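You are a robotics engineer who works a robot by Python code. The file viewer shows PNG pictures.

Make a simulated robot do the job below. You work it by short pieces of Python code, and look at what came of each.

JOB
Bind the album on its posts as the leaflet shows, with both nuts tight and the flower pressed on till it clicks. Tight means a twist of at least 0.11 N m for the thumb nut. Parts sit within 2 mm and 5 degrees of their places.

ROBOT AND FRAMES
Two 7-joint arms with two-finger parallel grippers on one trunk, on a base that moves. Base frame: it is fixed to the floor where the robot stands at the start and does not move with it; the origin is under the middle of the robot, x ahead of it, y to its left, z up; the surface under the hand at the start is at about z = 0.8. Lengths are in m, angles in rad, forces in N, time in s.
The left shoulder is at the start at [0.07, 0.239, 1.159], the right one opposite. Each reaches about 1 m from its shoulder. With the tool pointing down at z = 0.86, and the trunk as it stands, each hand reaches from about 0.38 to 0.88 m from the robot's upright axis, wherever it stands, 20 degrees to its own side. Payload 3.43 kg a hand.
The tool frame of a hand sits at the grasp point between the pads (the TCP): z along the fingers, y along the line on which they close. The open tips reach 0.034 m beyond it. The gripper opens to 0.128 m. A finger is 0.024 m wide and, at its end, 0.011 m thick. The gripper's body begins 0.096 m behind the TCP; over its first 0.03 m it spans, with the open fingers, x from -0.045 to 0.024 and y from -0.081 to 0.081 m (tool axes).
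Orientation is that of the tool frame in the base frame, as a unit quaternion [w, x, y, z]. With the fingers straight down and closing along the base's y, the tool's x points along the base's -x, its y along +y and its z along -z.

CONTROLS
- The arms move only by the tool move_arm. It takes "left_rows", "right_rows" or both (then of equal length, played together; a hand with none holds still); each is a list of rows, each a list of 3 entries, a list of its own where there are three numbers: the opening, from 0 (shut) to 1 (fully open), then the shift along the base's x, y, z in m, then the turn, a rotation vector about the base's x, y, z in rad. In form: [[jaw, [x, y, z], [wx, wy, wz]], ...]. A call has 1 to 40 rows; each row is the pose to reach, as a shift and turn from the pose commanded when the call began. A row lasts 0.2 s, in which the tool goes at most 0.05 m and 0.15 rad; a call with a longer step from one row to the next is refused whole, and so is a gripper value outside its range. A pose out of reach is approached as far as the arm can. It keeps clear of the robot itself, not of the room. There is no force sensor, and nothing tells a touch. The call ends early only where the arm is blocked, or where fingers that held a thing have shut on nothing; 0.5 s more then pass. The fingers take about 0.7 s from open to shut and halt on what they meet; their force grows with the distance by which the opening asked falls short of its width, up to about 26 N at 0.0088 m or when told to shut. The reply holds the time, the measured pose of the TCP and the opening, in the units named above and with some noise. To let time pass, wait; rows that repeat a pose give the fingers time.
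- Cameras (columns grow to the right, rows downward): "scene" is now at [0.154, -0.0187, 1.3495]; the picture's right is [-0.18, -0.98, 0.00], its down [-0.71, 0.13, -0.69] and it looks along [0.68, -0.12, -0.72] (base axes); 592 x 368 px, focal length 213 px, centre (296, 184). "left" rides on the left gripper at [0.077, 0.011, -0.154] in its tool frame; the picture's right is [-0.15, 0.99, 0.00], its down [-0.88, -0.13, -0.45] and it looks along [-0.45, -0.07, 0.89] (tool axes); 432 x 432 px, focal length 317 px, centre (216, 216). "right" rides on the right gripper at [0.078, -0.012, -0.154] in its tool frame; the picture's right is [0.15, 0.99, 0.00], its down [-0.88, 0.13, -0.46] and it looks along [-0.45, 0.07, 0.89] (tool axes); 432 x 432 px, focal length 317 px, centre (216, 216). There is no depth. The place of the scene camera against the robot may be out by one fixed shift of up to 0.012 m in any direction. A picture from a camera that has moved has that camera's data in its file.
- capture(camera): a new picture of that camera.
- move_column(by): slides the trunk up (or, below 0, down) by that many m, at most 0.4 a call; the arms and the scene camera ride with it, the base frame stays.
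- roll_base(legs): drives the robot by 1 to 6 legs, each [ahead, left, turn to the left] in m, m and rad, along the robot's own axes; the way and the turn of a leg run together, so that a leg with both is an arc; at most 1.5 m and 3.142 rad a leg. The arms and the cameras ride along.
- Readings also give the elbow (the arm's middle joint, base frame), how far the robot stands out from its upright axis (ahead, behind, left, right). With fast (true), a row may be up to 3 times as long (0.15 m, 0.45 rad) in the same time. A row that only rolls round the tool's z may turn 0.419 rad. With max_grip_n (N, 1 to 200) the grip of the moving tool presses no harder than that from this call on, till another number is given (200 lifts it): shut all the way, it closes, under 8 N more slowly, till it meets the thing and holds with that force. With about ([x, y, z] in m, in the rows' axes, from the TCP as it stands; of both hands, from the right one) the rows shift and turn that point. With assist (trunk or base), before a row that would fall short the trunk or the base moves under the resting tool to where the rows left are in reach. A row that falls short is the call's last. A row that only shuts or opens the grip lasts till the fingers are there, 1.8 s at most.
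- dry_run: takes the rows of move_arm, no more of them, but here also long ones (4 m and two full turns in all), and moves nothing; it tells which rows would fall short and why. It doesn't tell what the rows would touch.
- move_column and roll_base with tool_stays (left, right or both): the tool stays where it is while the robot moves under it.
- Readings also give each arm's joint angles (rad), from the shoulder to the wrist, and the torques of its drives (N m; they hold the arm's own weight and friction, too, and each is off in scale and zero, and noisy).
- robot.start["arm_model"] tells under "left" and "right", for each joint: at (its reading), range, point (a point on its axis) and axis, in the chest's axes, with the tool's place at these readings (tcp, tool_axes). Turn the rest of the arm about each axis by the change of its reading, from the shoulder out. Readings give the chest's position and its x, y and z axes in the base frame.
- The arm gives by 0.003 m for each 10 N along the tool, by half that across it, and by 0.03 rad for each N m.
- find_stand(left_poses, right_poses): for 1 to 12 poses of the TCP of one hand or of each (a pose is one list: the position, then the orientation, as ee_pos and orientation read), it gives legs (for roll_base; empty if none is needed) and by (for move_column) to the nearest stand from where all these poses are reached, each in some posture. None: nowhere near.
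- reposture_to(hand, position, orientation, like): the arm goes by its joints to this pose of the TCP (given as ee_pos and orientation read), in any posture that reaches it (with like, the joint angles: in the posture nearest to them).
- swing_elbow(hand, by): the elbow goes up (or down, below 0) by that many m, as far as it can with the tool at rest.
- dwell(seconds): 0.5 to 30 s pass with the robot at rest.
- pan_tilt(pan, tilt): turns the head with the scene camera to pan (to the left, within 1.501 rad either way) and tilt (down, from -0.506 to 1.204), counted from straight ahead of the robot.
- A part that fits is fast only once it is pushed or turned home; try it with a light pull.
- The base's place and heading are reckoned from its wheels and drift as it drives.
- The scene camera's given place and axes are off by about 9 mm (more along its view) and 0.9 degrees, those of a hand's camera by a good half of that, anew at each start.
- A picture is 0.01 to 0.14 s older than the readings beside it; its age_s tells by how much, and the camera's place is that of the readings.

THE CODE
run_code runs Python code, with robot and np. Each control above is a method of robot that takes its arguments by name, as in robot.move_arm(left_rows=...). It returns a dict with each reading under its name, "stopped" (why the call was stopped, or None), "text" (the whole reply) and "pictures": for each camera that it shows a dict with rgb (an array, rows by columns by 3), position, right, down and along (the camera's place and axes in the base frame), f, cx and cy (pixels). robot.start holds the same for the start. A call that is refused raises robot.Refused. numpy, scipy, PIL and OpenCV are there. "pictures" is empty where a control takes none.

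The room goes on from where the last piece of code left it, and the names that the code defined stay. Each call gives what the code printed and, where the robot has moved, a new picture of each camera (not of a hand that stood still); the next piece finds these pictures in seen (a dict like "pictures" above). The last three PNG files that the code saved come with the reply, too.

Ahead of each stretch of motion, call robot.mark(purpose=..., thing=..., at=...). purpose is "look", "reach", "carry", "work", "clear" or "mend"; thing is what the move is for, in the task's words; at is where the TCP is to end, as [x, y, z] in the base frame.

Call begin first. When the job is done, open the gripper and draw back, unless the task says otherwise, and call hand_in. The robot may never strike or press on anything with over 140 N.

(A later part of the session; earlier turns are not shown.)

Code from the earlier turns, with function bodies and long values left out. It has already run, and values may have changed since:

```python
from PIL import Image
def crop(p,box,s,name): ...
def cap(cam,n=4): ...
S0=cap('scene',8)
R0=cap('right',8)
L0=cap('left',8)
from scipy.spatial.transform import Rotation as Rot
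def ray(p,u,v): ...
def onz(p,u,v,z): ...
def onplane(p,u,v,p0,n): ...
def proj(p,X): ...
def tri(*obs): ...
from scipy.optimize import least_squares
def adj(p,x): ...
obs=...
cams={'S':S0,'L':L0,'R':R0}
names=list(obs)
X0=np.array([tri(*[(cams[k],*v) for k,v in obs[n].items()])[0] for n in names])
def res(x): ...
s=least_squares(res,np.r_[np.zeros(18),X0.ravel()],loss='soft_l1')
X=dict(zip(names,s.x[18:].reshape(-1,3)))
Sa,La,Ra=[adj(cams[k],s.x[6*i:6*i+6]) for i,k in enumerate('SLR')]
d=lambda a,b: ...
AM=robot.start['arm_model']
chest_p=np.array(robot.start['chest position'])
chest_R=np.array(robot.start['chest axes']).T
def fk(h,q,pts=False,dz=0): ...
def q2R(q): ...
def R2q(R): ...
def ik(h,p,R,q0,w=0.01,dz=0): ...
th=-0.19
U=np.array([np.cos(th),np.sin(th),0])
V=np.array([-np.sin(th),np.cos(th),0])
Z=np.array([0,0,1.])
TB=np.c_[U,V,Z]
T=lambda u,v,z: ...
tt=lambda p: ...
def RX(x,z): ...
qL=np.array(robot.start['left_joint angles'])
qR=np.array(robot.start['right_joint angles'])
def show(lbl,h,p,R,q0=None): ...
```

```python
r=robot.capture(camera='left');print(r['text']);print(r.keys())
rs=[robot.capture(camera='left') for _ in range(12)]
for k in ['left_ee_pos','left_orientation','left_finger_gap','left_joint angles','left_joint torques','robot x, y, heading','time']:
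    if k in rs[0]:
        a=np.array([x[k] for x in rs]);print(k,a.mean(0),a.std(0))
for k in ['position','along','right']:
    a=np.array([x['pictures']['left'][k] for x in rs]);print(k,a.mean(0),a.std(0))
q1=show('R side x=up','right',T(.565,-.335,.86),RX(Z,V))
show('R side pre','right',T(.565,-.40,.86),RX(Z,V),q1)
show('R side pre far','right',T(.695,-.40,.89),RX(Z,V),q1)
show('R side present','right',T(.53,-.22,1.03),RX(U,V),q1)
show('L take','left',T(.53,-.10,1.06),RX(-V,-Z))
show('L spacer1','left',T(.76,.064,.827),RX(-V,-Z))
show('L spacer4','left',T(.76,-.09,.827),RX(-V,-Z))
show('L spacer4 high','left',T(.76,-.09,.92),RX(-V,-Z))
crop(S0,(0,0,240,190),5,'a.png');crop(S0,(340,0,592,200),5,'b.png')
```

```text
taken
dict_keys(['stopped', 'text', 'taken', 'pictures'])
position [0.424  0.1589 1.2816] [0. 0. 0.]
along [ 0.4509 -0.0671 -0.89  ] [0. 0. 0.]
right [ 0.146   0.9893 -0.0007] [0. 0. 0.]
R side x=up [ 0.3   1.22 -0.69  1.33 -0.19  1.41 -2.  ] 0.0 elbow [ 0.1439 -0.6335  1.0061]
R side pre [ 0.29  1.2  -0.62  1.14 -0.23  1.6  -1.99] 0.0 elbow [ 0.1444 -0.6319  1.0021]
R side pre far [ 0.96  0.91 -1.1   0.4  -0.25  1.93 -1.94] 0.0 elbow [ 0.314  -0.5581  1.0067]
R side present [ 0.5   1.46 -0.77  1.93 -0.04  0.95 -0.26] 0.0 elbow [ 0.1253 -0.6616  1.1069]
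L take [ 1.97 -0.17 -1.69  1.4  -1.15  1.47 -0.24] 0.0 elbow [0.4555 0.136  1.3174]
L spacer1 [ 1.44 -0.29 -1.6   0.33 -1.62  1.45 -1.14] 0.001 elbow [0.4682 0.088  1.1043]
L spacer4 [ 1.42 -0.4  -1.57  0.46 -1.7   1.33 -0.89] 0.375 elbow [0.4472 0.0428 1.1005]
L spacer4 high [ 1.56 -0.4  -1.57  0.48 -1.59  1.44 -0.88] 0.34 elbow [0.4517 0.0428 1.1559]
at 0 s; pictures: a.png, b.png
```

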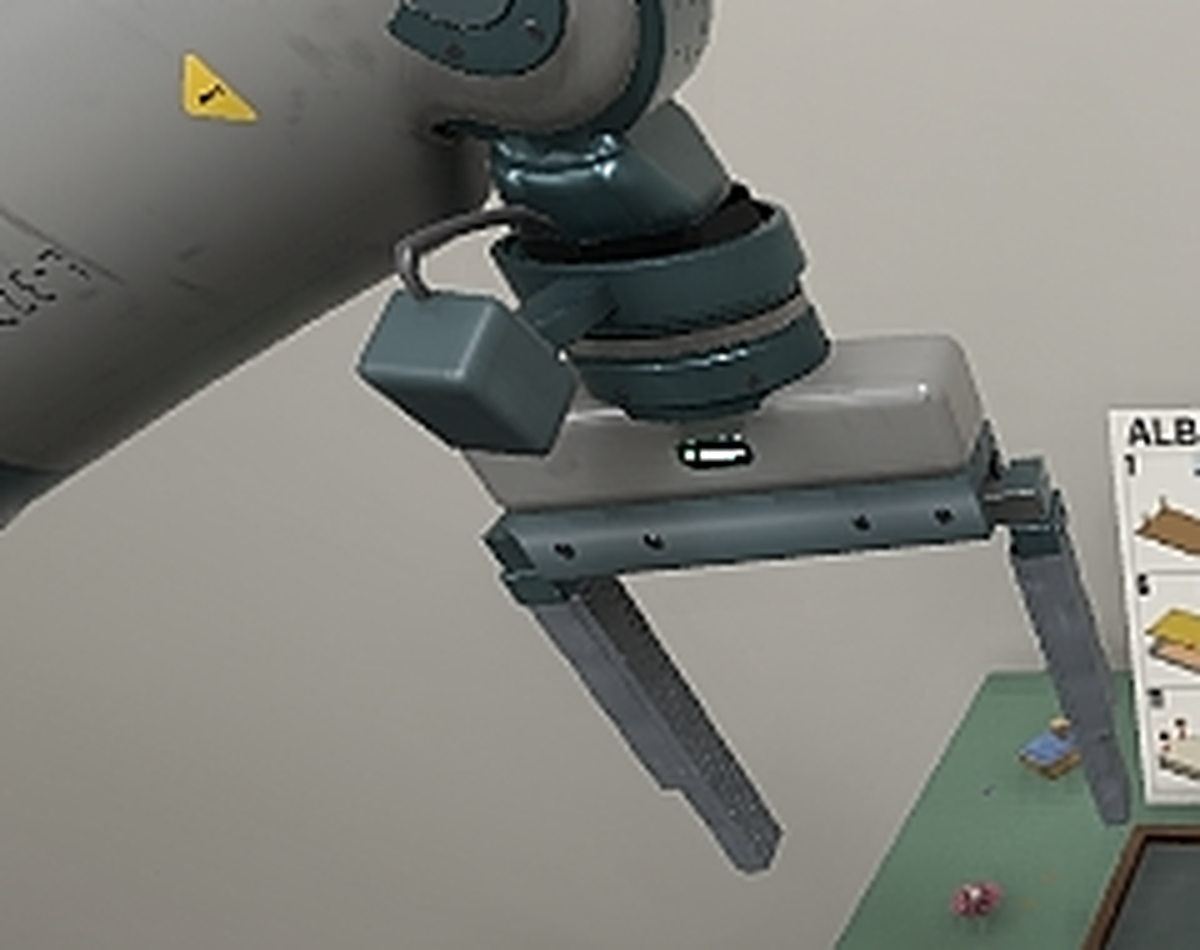

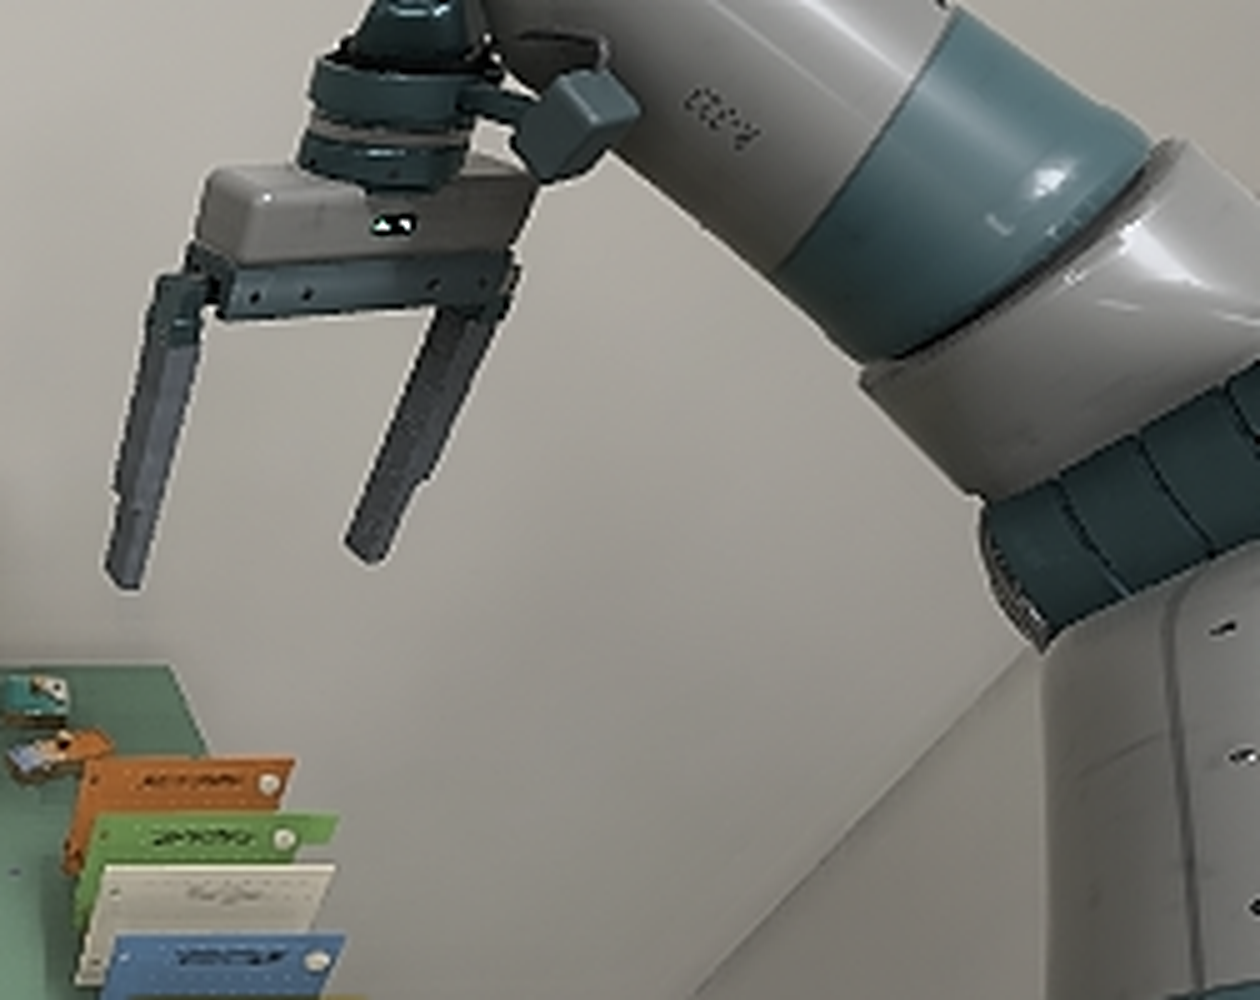

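```python
cp0,cR0=chest_p.copy(),chest_R.copy()
for u0,v0 in [(0.06,-0.03),(0.06,-0.06)]:
    print('---',u0,v0)
    chest_p=TB@cp0+T(u0,v0,0);chest_R=TB@cR0
    q1=show('R side','right',T(.523,-.335,.846),RX(Z,V),np.array([0.3,1.22,-0.69,1.33,-0.19,1.41,-2.]))
    show('R side pre far','right',T(.695,-.40,.89),RX(Z,V),q1)
    show('R side present','right',T(.544,-.22,1.03),RX(U,V),q1)
    show('L take','left',T(.544,-.10,1.06),RX(-V,-Z))
    show('L place','left',T(.544,.02,.86),RX(-V,-Z))
    show('L spacer1','left',T(.76,.064,.827),RX(-V,-Z))
    show('L spacer4','left',T(.76,-.09,.827),RX(-V,-Z))
    show('L nut','left',T(.516,.45,.822),RX(-U,-Z))
    show('L flower','left',T(.706,.414,.822),RX(-U,-Z))
chest_p,chest_R=cp0.copy(),cR0.copy()
for z in (0.1,0.2,0.3): print('base front',tt(onz(Sa,315,338,z)),tt(onz(Sa,265,348,z)))
print('legs',tt(onz(Sa,222,298,0)),tt(onz(Sa,355,298,0)),'bin',tt(onz(Sa,175,325,0)))
print('leaflet top',[ (tt(onplane(Sa,333,81,T(0,-.1222,0),V))), tt(onplane(Sa,221.8,82,T(0,.31,0),V))], tt(onplane(Ra,227.5,320,T(0,-.1222,0),V)))
```

```text
--- 0.06 -0.03
R side [ 0.25  1.08 -0.61  1.59 -0.41  1.28 -1.87] 0.0 elbow [ 0.0858 -0.6669  0.9554]
R side pre far [ 0.91  0.86 -1.04  0.85 -0.34  1.66 -1.84] 0.0 elbow [ 0.2614 -0.6372  0.9884]
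R side present [ 0.78  1.19 -0.95  2.01 -0.29  0.84 -0.01] 0.0 elbow [ 0.1433 -0.6964  1.0414]
L take [ 2.01  0.13 -1.71  1.79 -1.16  1.41  0.02] 0.0 elbow [0.5556 0.1323 1.336 ]
L place [ 1.6   0.41 -1.78  2.05 -1.64  1.38  0.07] 0.0 elbow [0.5926 0.2439 1.1623]
L spacer1 [ 1.5   0.33 -1.73  1.29 -1.58  1.38 -0.61] 0.0 elbow [0.595  0.2085 1.1261]
L spacer4 [ 1.48 -0.01 -1.71  1.   -1.57  1.41 -0.56] 0.0 elbow [0.5791 0.0661 1.1172]
L nut [ 1.22  1.39 -1.46  2.03 -1.73  1.39 -2.49] 0.0 elbow [0.3486 0.5699 1.1243]
L flower [ 1.44  0.96 -1.65  1.45 -1.62  1.38 -2.65] 0.0 elbow [0.4951 0.4573 1.1219]
--- 0.06 -0.06
R side [ 0.25  1.05 -0.61  1.65 -0.45  1.21 -1.83] 0.0 elbow [ 0.0834 -0.6897  0.9437]
R side pre far [ 0.87  0.86 -0.98  0.96 -0.37  1.57 -1.8 ] 0.0 elbow [ 0.2489 -0.6655  0.9791]
R side present [ 0.81  1.15 -0.99  2.05 -0.33  0.76  0.03] 0.0 elbow [ 0.1555 -0.7201  1.0332]
L take [ 2.01  0.2  -1.71  1.85 -1.17  1.41  0.01] 0.0 elbow [0.5526 0.1327 1.3359]
L place [ 1.59  0.48 -1.78  2.09 -1.66  1.39  0.04] 0.0 elbow [0.5811 0.2461 1.1597]
L spacer1 [ 1.5   0.38 -1.72  1.32 -1.59  1.38 -0.63] 0.0 elbow [0.5871 0.2039 1.1263]
L spacer4 [ 1.49  0.06 -1.72  1.08 -1.57  1.4  -0.55] 0.0 elbow [0.581  0.0665 1.12  ]
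L nut [ 1.19  1.42 -1.43  1.98 -1.72  1.38 -2.58] 0.0 elbow [0.3296 0.5466 1.1273]
L flower [ 1.44  0.99 -1.63  1.4  -1.61  1.39 -2.72] 0.0 elbow [0.4821 0.4363 1.1214]
base front [ 0.3031 -0.0672  0.1   ] [0.2628 0.1749 0.1   ]
base front [ 0.289  -0.0608  0.2   ] [0.2519 0.1624 0.2   ]
base front [ 0.2749 -0.0545  0.3   ] [0.241  0.1498 0.3   ]
legs [0.51   0.4691 0.    ] [ 0.5122 -0.3215  0.    ] bin [0.3728 0.6956 0.    ]
leaflet top [array([ 0.9862, -0.1222,  1.0608]), array([0.9803, 0.31  , 1.0621])] [ 0.9185 -0.1222  0.9381]
at 0 s; pictures: none, as the robot has not moved
```

```python
robot.mark(purpose='reach',thing='album pages',at=[0.59,-0.50,1.13])
r=robot.roll_base(legs=[[0.057,-0.036,-0.19]])
print(r['text']); last=r
```

```text
time: 1.9
left_ee_pos: [0.5741, 0.0051, 1.1287]
left_orientation: [0.0, 0.097, 0.995, 0.0]
left_finger_gap: 0.1278
left_joint angles: [1.745, 0.592, -1.197, 1.974, -1.236, 1.936, -1.669]
left_joint torques: [20.54, -2.41, 7.21, -0.54, -0.06, 0.33, -0.27]
left_elbow: [0.5684, 0.3195, 1.2373]
right_ee_pos: [0.5873, -0.5048, 1.1313]
right_orientation: [-0.001, 0.098, 0.995, 0.001]
right_finger_gap: 0.1278
right_joint angles: [1.744, 0.85, -1.253, 1.58, -1.443, 2.012, -2.363]
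right_joint torques: [21.39, -2.02, 9.46, -2.63, -0.05, -0.07, -0.03]
right_elbow: [0.3107, -0.645, 1.2231]
trunk travel left (down, up): [-0.639, 0.301]
robot x, y, heading: [0.0518, -0.0406, -0.195]
stands out: [0.672, 0.299, 0.531, 0.623]
chest position: [0.0583, -0.0421, 1.1593]
chest axes: [[0.9809, -0.1945, -0.0039], [0.1945, 0.9809, 0.0002], [0.0038, -0.001, 1.0]]
head pan, tilt: [-0.18, 0.805]
at 2 s; pictures: scene, right, left
```

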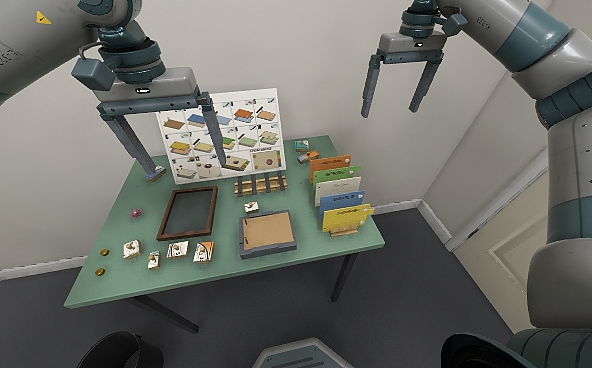

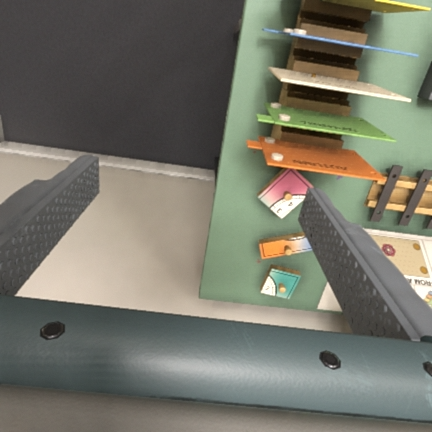

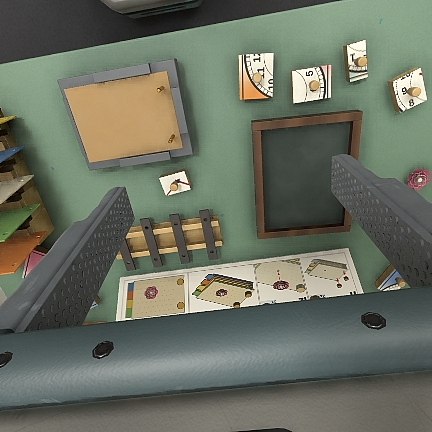

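```python
chest_p=np.array(r['chest position']);chest_R=np.array(r['chest axes']).T
from PIL import ImageDraw
def zoom(p,box,s,name=None,pts=None,step=10,lines=None,gamma=1):
    a=p['rgb'] if isinstance(p,dict) else p
    if gamma!=1: a=(255*(a/255.)**gamma).astype(np.uint8)
    box=[int(b) for b in box]
    im=Image.fromarray(a).crop(box);im=im.resize((int(im.width*s),int(im.height*s)),Image.BICUBIC)
    d=ImageDraw.Draw(im)
    for x in range((box[0]//step+1)*step,box[2],step):
        d.line([((x-box[0])*s,0),((x-box[0])*s,8)],fill='red');d.text(((x-box[0])*s+2,8),str(x),fill='red')
    for y in range((box[1]//step+1)*step,box[3],step):
        d.line([(0,(y-box[1])*s),(8,(y-box[1])*s)],fill='red');d.text((10,(y-box[1])*s-5),str(y),fill='red')
    f=lambda q:((q[0]-box[0])*s,(q[1]-box[1])*s)
    if pts is not None:
        for q in np.reshape(pts,(-1,2)):
            x,y=f(q);d.line([(x-5,y),(x+5,y)],fill=(255,0,255));d.line([(x,y-5),(x,y+5)],fill=(255,0,255))
    if lines is not None:
        for l in lines: d.line([f(q) for q in l],fill=(0,255,255))
    if name: im.save(name)
    return im
S1=cap('scene',6);R1=cap('right',6);L1=cap('left',6)
zoom(L1,(0,50,230,290),5,'a.png');zoom(R1,(232,0,432,230),5,'b.png');zoom(S1,(225,145,385,265),8,'c.png')
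for h,p in(('left',L1),('right',R1)):
    Rt=q2R(r[h+'_orientation']);print((p['position']-r[h+'_ee_pos'])@Rt,p['right']@Rt,p['down']@Rt,p['along']@Rt)
for h,p in(('left',L0),('right',R0)):
    Rt=q2R(robot.start[h+'_orientation']);print((p['position']-robot.start[h+'_ee_pos'])@Rt,p['right']@Rt,p['down']@Rt,p['along']@Rt)
print(r['left_orientation'],r['left_ee_pos'])
```

```text
[ 0.0783  0.0112 -0.1536] [-0.1473  0.9891 -0.0001] [-0.8806 -0.1313 -0.4552] [-0.4501 -0.0669  0.8904]
[ 0.0786 -0.0122 -0.1534] [0.1461 0.9892 0.0017] [-0.8801  0.1308 -0.4566] [-0.4519  0.0652  0.8896]
[ 0.0768  0.0113 -0.154 ] [-0.146   0.9893 -0.0013] [-0.8806 -0.1305 -0.4555] [-0.4509 -0.0653  0.8901]
[ 0.0788 -0.0123 -0.151 ] [0.1488 0.9889 0.0003] [-0.8802  0.1326 -0.4557] [-0.4506  0.0676  0.8902]
[0.0, 0.097, 0.995, 0.0] [0.5741, 0.0051, 1.1287]
at 2 s; pictures: a.png, b.png, c.png
```

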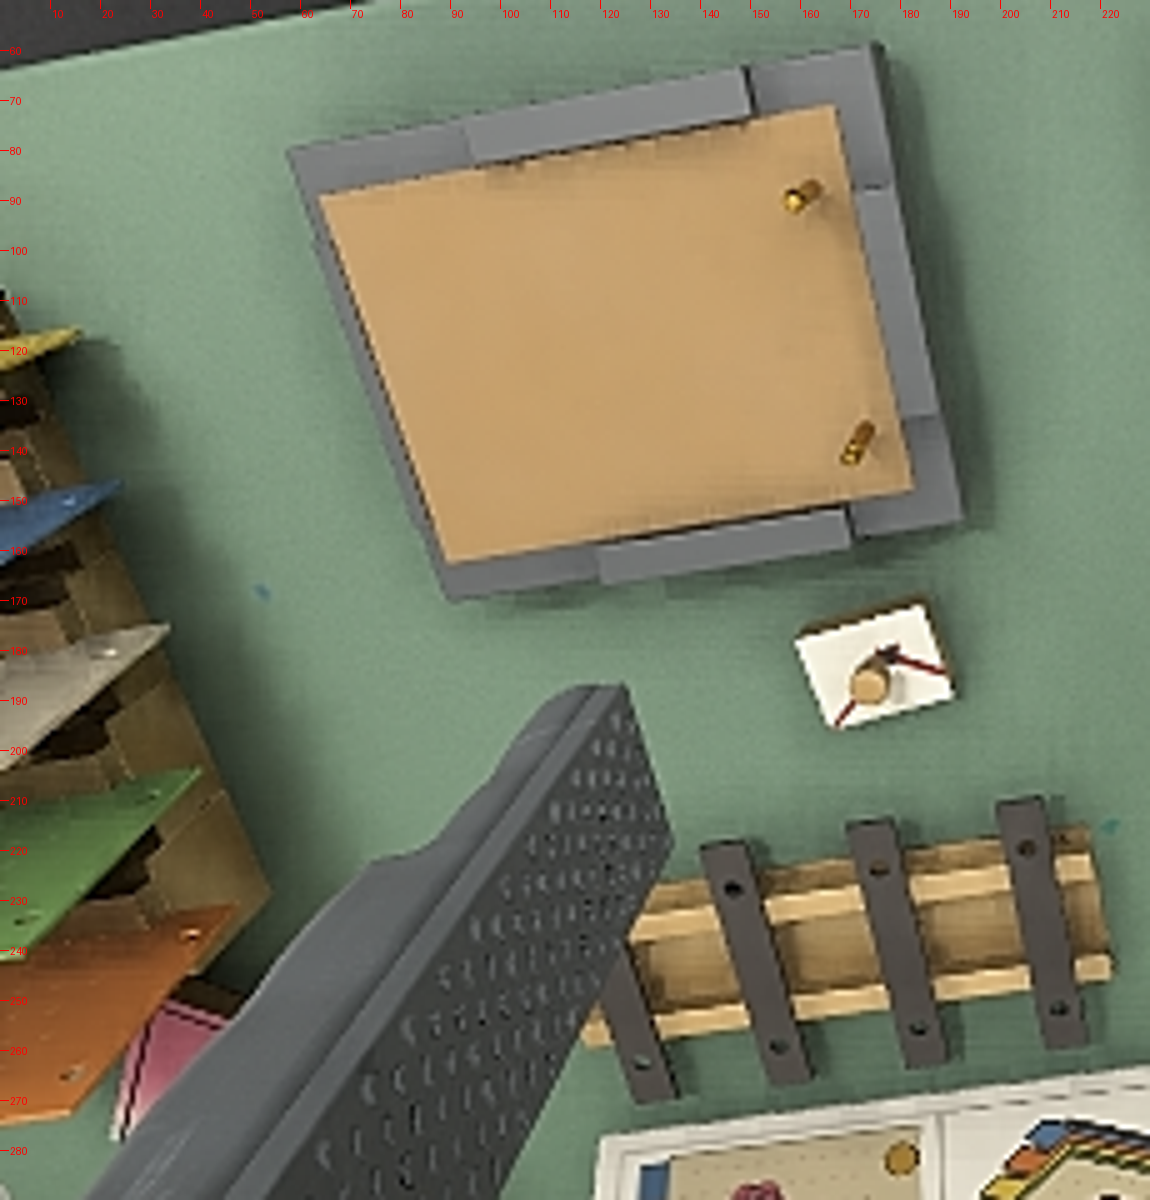

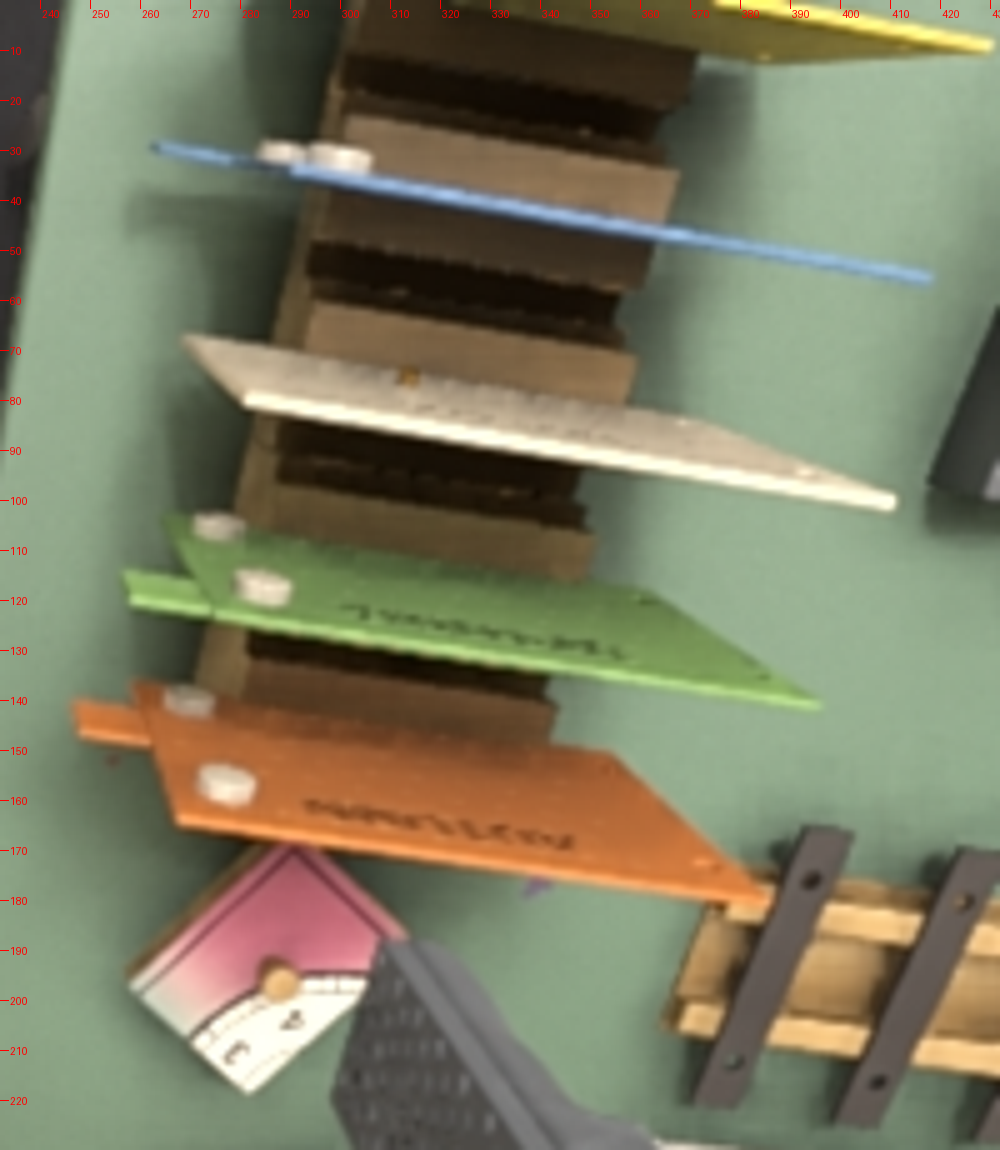

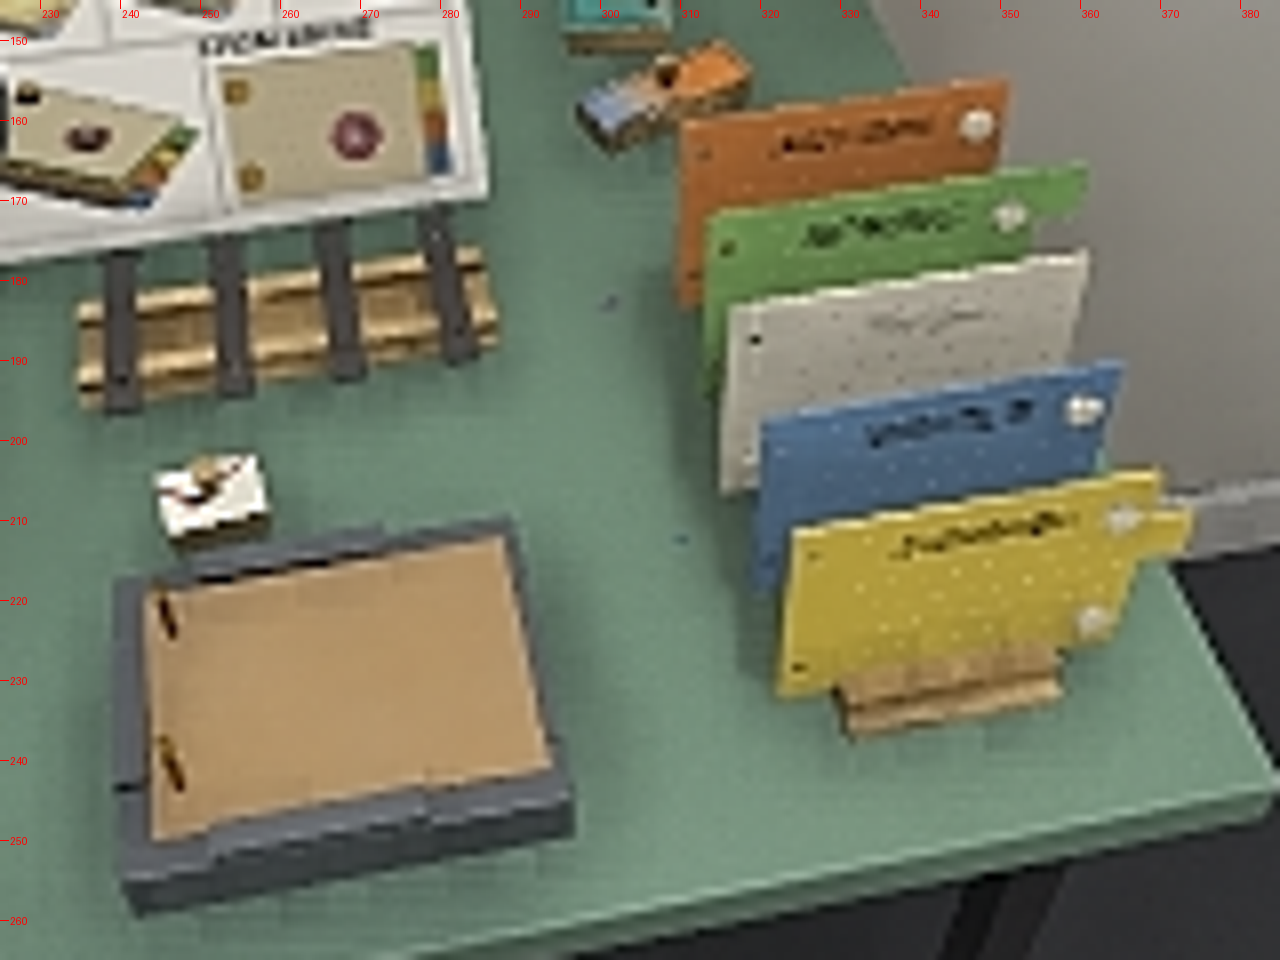

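```python
def CR(p): return np.c_[p['right'],p['down'],p['along']]
for a,b,c in((L0,R0,S0),(L1,R1,S1)):
    print((b['position']-a['position'])@CR(a),(c['position']-a['position'])@CR(a),Rot.from_matrix(CR(a).T@CR(b)).as_rotvec(),a['position'],b['position'])
def adjc(p,x):  # correction in the camera's own frame
    q=dict(p);C=Rot.from_matrix(CR(p)).as_matrix();q['position']=p['position']+C@x[:3]
    C=C@Rot.from_rotvec(x[3:6]).as_matrix();q['right'],q['down'],q['along']=C.T;return q
OB={n:{k+'0':v for k,v in o.items()} for n,o in obs.items()}
def add(view,off,s,d):
    for n,(x,y) in d.items(): OB.setdefault(n,{})[view]=(off[0]+x/s,off[1]+y/s)
add('L1',(0,50),5,dict(bcNL=(835,105),bcNR=(319,198),bcFR=(448,563),bcFL=(914,489),postNtop=(794,201),postNbot=(813,191),postFtop=(850,457),postFbot=(865,430),
  sp1n=(1027,848),sp1f=(1058,1009),sp2n=(880,868),sp2f=(919,1028),sp3n=(733,888),sp3f=(779,1046),sp4f=(641,1061),oTL=(72,1114),oBL=(236,906),gBL=(202,768),cBL=(168,625),bBL=(123,481),yBL=(82,330),leafBR=(601,1137),pzA=(797,640),pzB=(922,605),pzC=(955,696),pzD=(832,728)))
add('R1',(232,0),5,dict(yTL=(992,45),yBL=(768,66),bTL=(933,277),bTR=(291,170),cTL=(896,502),cTR=(244,400),cBR=(183,337),cBL=(708,421),gTL=(821,706),gTR=(130,601),gBL=(652,591),gBR=(165,516),oTL=(770,902),oTR=(177,823),oBL=(610,752),oBR=(133,682),sp4n=(811,879),sp4f=(735,1061),sp3n=(963,901),sp3f=(877,1082)))
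add('S1',(225,145),8,dict(bcFL=(143,592),bcFR=(503,536),bcNR=(552,767),bcNL=(151,840),oTL=(682,121),oTR=(1009,78),gTL=(708,213),gTR=(1088,164),cTL=(731,306),cTR=(1088,253),bTL=(762,417),bTR=(1122,361),yTL=(793,531),yTR=(1160,469),yBL=(778,696),leafBR=(488,196),pzA=(267,504),pzB=(170,537),pzC=(154,470),pzD=(256,455)))
add('R0',(100,0),4,dict(oBL=(562,562),gBL=(603,434),cBR=(247,145),yBL=(740,30),sp3n=(967,790)) if 0 else dict(oBL=(562,562),gBL=(603,434),cBR=(247,145),sp2n=(967,790),sp3f=(784,886),pzA=(1061,588),pzB=(1163,616),pzC=(1126,695),pzD=(1023,672)))
add('S0',(340,140),12,dict(bTR=(833,563),yTL=(312,722),yTR=(888,722),yBL=(232,982)))
del OB['postFbot']['R0'];OB['postFbot']['R0']=(419,118.2)
VW=dict(S0=S0,L0=L0,R0=R0,S1=S1,L1=L1,R1=R1)
def odo(p,x):
    q=dict(p);R=Rot.from_rotvec([0,0,x[2]]).as_matrix();q['position']=R@p['position']+[x[0],x[1],0]
    for k in['right','down','along']: q[k]=R@p[k]
    return q
def BA(verbose=True):
    global X,HE
    names=[n for n in OB if len(OB[n])>1]
    X0=np.array([tri(*[(VW[k],*v) for k,v in OB[n].items()])[0] for n in names])
    idx={k:[i for i,n in enumerate(names) if k in OB[n]] for k in VW};uv={k:np.array([OB[names[i]][k] for i in idx[k]]) for k in VW}
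    def res(x,det=False):
        Xs=x[21:].reshape(-1,3);r=[];dd={}
        for k,p in VW.items():
            if not idx[k]: continue
            i='SLR'.index(k[0]);c=adjc(p,x[6*i:6*i+6])
            if k[1:]=='0': c=odo(c,x[18:21])
            e=proj(c,Xs[idx[k]])-uv[k];dd[k]=e;r.append(e.ravel()/0.4)
        if det: return dd
        sig=np.array([.008,.008,.02]+[.01]*3+([.003,.003,.006]+[.006]*3)*2+[.003,.003,.006])
        return np.r_[np.concatenate(r),x[:21]/sig]
    s=least_squares(res,np.r_[np.zeros(21),X0.ravel()],loss='soft_l1',f_scale=2)
    HE={k:s.x[6*i:6*i+6] for i,k in enumerate(['scene','left','right'])}
    X=dict(zip(names,s.x[21:].reshape(-1,3)))
    sd=np.sqrt(np.diag(np.linalg.inv(s.jac.T@s.jac)))
    print(s.x[:18].reshape(3,6),s.x[18:21],'\nsd',sd[:18].reshape(3,6))
    for k,e in res(s.x,True).items(): print(k,np.sqrt((e**2).mean()).round(2),[(names[idx[k][j]],e[j].round(1)) for j in range(len(e)) if np.abs(e[j]).max()>1])
    if verbose:
        for n in sorted(names): print(n,tt(X[n]))
BA()
```

```text
[-0.5011  0.1652  0.0841] [-0.2152 -0.1838 -0.1703] [ 0.0021  0.1343 -0.2614] [0.424  0.1589 1.2816] [ 0.5343 -0.3639  1.2824]
[-0.4992  0.1677  0.0828] [-0.2133 -0.1839 -0.1695] [ 0.0004  0.1333 -0.2604] [0.4994 0.0312 1.2823] [ 0.5081 -0.5018  1.2848]
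[[-0.0017  0.     -0.0445  0.002  -0.0011  0.0089]
 [-0.0001 -0.0008  0.0013  0.0046 -0.0136  0.0033]
 [-0.0008  0.0012  0.0008 -0.0038  0.0024 -0.0094]] [0.0008 0.001  0.0025] 
sd [[0.003  0.0036 0.005  0.0048 0.0041 0.0035]
 [0.0028 0.0024 0.0043 0.0044 0.0045 0.0038]
 [0.0029 0.0024 0.0042 0.0045 0.0035 0.004 ]]
S0 0.28 []
L0 0.31 []
R0 0.46 [('frFR', array([0.1, 2.1]))]
S1 0.25 []
L1 0.3 []
R1 0.32 []
bTL [ 0.5662 -0.1856  0.9071]
bTR [ 0.5672 -0.3246  0.9062]
bcFL [0.5952 0.0525 0.8194]
bcFR [ 0.595  -0.0909  0.8201]
bcNL [0.4915 0.0528 0.8179]
bcNR [ 0.4911 -0.0914  0.8192]
cBL [ 0.6008 -0.1822  0.8213]
cBR [ 0.6025 -0.3264  0.8186]
cTL [ 0.6094 -0.1829  0.9225]
cTR [ 0.6108 -0.3268  0.9215]
flower [0.7096 0.4151 0.7976]
frFL [0.7844 0.3057 0.8046]
frFR [0.7771 0.1477 0.8014]
frNL [0.5892 0.3171 0.801 ]
frNR [0.5797 0.159  0.8021]
gBL [ 0.6444 -0.186   0.8297]
gTL [ 0.6522 -0.1855  0.9301]
gTR [ 0.6539 -0.3428  0.9279]
leafBL [0.8334 0.3096 0.7915]
leafBR [ 0.8294 -0.1219  0.7935]
nutN [0.5181 0.4526 0.7897]
oBL [ 0.6875 -0.1862  0.8417]
oTL [ 0.6954 -0.185   0.9407]
oTR [ 0.6977 -0.3239  0.9395]
postFbot [0.5761 0.0427 0.8198]
postFtop [0.5771 0.0421 0.849 ]
postNbot [0.5113 0.0421 0.8183]
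postNtop [0.5108 0.0428 0.8513]
pzA [0.6399 0.0028 0.8042]
pzB [0.6349 0.0448 0.8039]
pzC [0.667  0.0491 0.8051]
pzD [0.6727 0.0068 0.8024]
sp1f [0.7932 0.0621 0.8012]
sp1n [0.7251 0.0632 0.804 ]
sp2n [0.7247 0.0114 0.8042]
sp3f [ 0.7906 -0.0401  0.8054]
sp3n [ 0.7253 -0.0401  0.8046]
sp4f [ 0.7902 -0.0911  0.8055]
sp4n [ 0.7259 -0.091   0.8043]
tabNL [0.4487 0.5162 0.7784]
yBL [ 0.5165 -0.1866  0.7948]
yTL [ 0.5231 -0.1854  0.8956]
yTR [ 0.5065 -0.3099  0.9186]
at 2 s; pictures: none, as the robot has not moved
```

```python
from scipy.spatial.transform import Slerp
from scipy.ndimage import gaussian_filter1d
hd=-0.1953
Rz=lambda a:Rot.from_rotvec([0,0,a]).as_matrix()
RV=lambda v:Rot.from_rotvec(v).as_matrix()
R_down=Rz(hd)@np.diag([-1.,1,-1])
CMD={'left':[np.array([0.5738,0.0055,1.1285]),R_down.copy(),1.0],'right':[np.array([0.5868,-0.5049,1.1305]),R_down.copy(),1.0]}
LOG=[]
def path(h,wps,vmax=0.04,wmax=0.13,blend=0.8,ease=True):
    """wps: list of (pos,R,jaw) (None keeps); corners are rounded; returns list of poses"""
    P_=[CMD[h][0]];Rs=[CMD[h][1]];J=[CMD[h][2]]
    for p,R,j in wps:
        P_.append(P_[-1] if p is None else np.array(p,float));Rs.append(Rs[-1] if R is None else R);J.append(J[-1] if j is None else j)
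    P_=np.array(P_);rr=Rot.from_matrix(np.array(Rs))
    seg=[max(np.linalg.norm(P_[i+1]-P_[i])/vmax,(rr[i+1]*rr[i].inv()).magnitude()/wmax,1e-3) for i in range(len(wps))]
    s=np.r_[0,np.cumsum(seg)];N=2000;ss=np.linspace(0,s[-1],N)
    D=np.c_[np.array([np.interp(ss,s,P_[:,k]) for k in range(3)]).T]
    Q=Slerp(s,rr)(np.clip(ss,0,s[-1])).as_quat()
    for i in range(1,N):
        if Q[i]@Q[i-1]<0:Q[i]=-Q[i]
    A=np.c_[D,Q]
    if len(wps)>1 and blend>0:
        E=np.r_[2*A[0]-A[:0:-1],A,2*A[-1]-A[-2::-1]]
        A=gaussian_filter1d(E,min(blend*0.5/s[-1]*N,N/5),axis=0)[N-1:2*N-1]
    n=max(1,int(np.ceil(s[-1]+(1.5 if ease and s[-1]>0.7 else 0))))
    t=np.linspace(0,n,1001);vel=np.minimum(1,np.minimum(t,n-t)/1.5+1e-6) if ease else np.ones_like(t)
    c=np.r_[0,np.cumsum((vel[1:]+vel[:-1])/2)];fr=np.interp(np.arange(1,n+1),t,c/c[-1])
    out=[]
    for f in fr:
        i=int(round(f*(N-1)));out.append((A[i,:3],Rot.from_quat(A[i,3:]).as_matrix(),float(np.interp(f*s[-1],s,J))))
    out[-1]=(P_[-1],Rs[-1],J[-1]);return out
def mkrows(h,ps):
    p0,R0_,_=CMD[h]
    return [[float(np.clip(j,0,1)),[float(x) for x in p-p0],[float(x) for x in Rot.from_matrix(R@R0_.T).as_rotvec()]] for p,R,j in ps]
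def play(L=None,R=None,dry=False,quiet=False,**kw):
    global last
    d={h:list(p) for h,p in(('left',L),('right',R)) if p}
    n=max(len(p) for p in d.values())
    for h in d: d[h]+= [d[h][-1]]*(n-len(d[h]))
    a={h+'_rows':mkrows(h,d[h]) for h in d}
    if dry:
        r=robot.dry_run(**a);print(n,'rows',r['text']);return r
    r=robot.move_arm(**a,**kw);last=r
    for h in d: CMD[h]=[np.array(d[h][-1][0]),np.array(d[h][-1][1]),d[h][-1][2]]
    LOG.append((r,{h:list(CMD[h]) for h in CMD}))
    if r['stopped']: print('STOPPED',r['text'])
    if not quiet:
        for h in d: status(h)
    if r['stopped']: raise RuntimeError('stopped')
    return r
def status(h):
    r=last;p=np.array(r[h+'_ee_pos'])
    print(h,'t',r['time'],'uvz',tt(p),'err mm',(1e3*tt(p-CMD[h][0])).round(1),'rot',tt(Rot.from_matrix(q2R(r[h+'_orientation'])@CMD[h][1].T).as_rotvec()).round(3),'fk',(1e3*tt(fk(h,r[h+'_joint angles'])[0]-CMD[h][0])).round(1),'gap',r[h+'_finger_gap'],'q',r[h+'_joint angles'],'cz',r['chest position'][2])
def mark(pu,th_,at): robot.mark(purpose=pu,thing=th_,at=[float(x) for x in at])
G=lambda g:g/0.128
lean=0.07
UP=Z*np.cos(lean)+U*np.sin(lean)
R_side=RX(UP,V);R_pres=RX(U,V);R_L=RX(-V,-Z)
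pr=path('right',[(T(.60,-.45,1.0),Slerp([0,1],Rot.from_matrix([R_down,R_side]))(0.7).as_matrix(),G(.05)),(T(.5625,-.405,.857),R_side,G(.02))])
pl=path('left',[(T(.544,-.06,1.11),R_L,None)])
play(pl,pr,dry=True)
for p,R,j in pr: print(tt(p),tt(p+R[:,2]*.034),tt(p-R[:,2]*.236),round(j,2))
```

```text
18 rows every row is in reach
[ 0.6695 -0.3868  1.1268] [ 0.6687 -0.386   1.0928] [ 0.6754 -0.3925  1.3626] 0.98
[ 0.6639 -0.392   1.1164] [ 0.6608 -0.3888  1.0827] [ 0.6852 -0.414   1.3504] 0.93
[ 0.6576 -0.3977  1.105 ] [ 0.6523 -0.3918  1.072 ] [ 0.6943 -0.4386  1.3346] 0.88
[ 0.6514 -0.4033  1.0938] [ 0.6442 -0.3946  1.0617] [ 0.7015 -0.4636  1.3164] 0.83
[ 0.6452 -0.4089  1.0825] [ 0.6364 -0.3974  1.0517] [ 0.7066 -0.489   1.2958] 0.78
[ 0.6391 -0.4145  1.0712] [ 0.6289 -0.4001  1.0421] [ 0.7093 -0.5145  1.2731] 0.72
[ 0.6329 -0.4202  1.0599] [ 0.6218 -0.4029  1.0327] [ 0.7096 -0.5397  1.2484] 0.67
[ 0.6267 -0.4258  1.0486] [ 0.615  -0.4058  1.0237] [ 0.7074 -0.5642  1.2219] 0.62
[ 0.6205 -0.4314  1.0373] [ 0.6087 -0.4089  1.0148] [ 0.7026 -0.5878  1.1939] 0.56
[ 0.6142 -0.4371  1.026 ] [ 0.6026 -0.4121  1.006 ] [ 0.695  -0.6103  1.1644] 0.51
[ 0.608  -0.4427  1.0147] [ 0.597  -0.4155  0.9975] [ 0.6848 -0.6312  1.1342] 0.46
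[ 0.6018 -0.4475  1.0024] [ 0.5917 -0.4184  0.988 ] [ 0.6721 -0.6494  1.1024] 0.41
[ 0.5947 -0.4435  0.9797] [ 0.5859 -0.4128  0.9681] [ 0.656  -0.6569  1.0598] 0.36
[ 0.5871 -0.4346  0.951 ] [ 0.5799 -0.4025  0.9423] [ 0.6372 -0.6572  1.0113] 0.31
[ 0.5796 -0.4255  0.9221] [ 0.5743 -0.3924  0.9162] [ 0.6163 -0.655   0.963 ] 0.26
[ 0.5719 -0.4163  0.893 ] [ 0.5689 -0.3826  0.8898] [ 0.5933 -0.6503  0.915 ] 0.22
[ 0.565  -0.408   0.8665] [ 0.5642 -0.374   0.8657] [ 0.5709 -0.6439  0.8722] 0.17
[ 0.5625 -0.405   0.857 ] [ 0.5625 -0.371   0.857 ] [ 0.5625 -0.641   0.857 ] 0.16
at 2 s; pictures: scene
```

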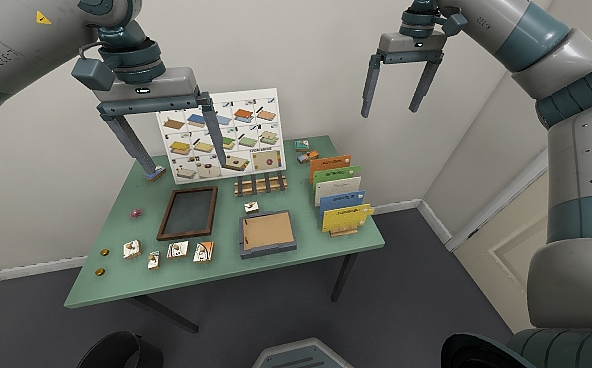

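```python
pl=path('left',[(T(.544,-.09,1.11),R_L,None)])
mark('reach','blue page',T(.5625,-.329,.857))
r=play(pl,pr)
R2=cap('right');L2=cap('left');S2=cap('scene')
zoom(R2,(0,0,432,330),3,'a.png',step=20);zoom(L2,(0,0,432,330),3,'b.png',step=20)
```

```text
left t 7.0 uvz [ 0.5426 -0.0914  1.1108] err mm [-1.4 -1.4  0.8] rot [ 0.004  0.002 -0.004] fk [-5.5  2.2  4. ] gap 0.1278 q [2.025, 0.175, -1.593, 1.775, -1.122, 1.538, 0.019] cz 1.1579
right t 7.0 uvz [ 0.5591 -0.4087  0.8587] err mm [-3.4 -3.7  1.7] rot [-0.     0.007 -0.003] fk [-5.7 -0.5  6.7] gap 0.019 q [0.969, 1.204, -1.573, 1.356, -0.003, 1.422, -2.103] cz 1.1579
at 7 s; pictures: scene, right, left, a.png, b.png
```

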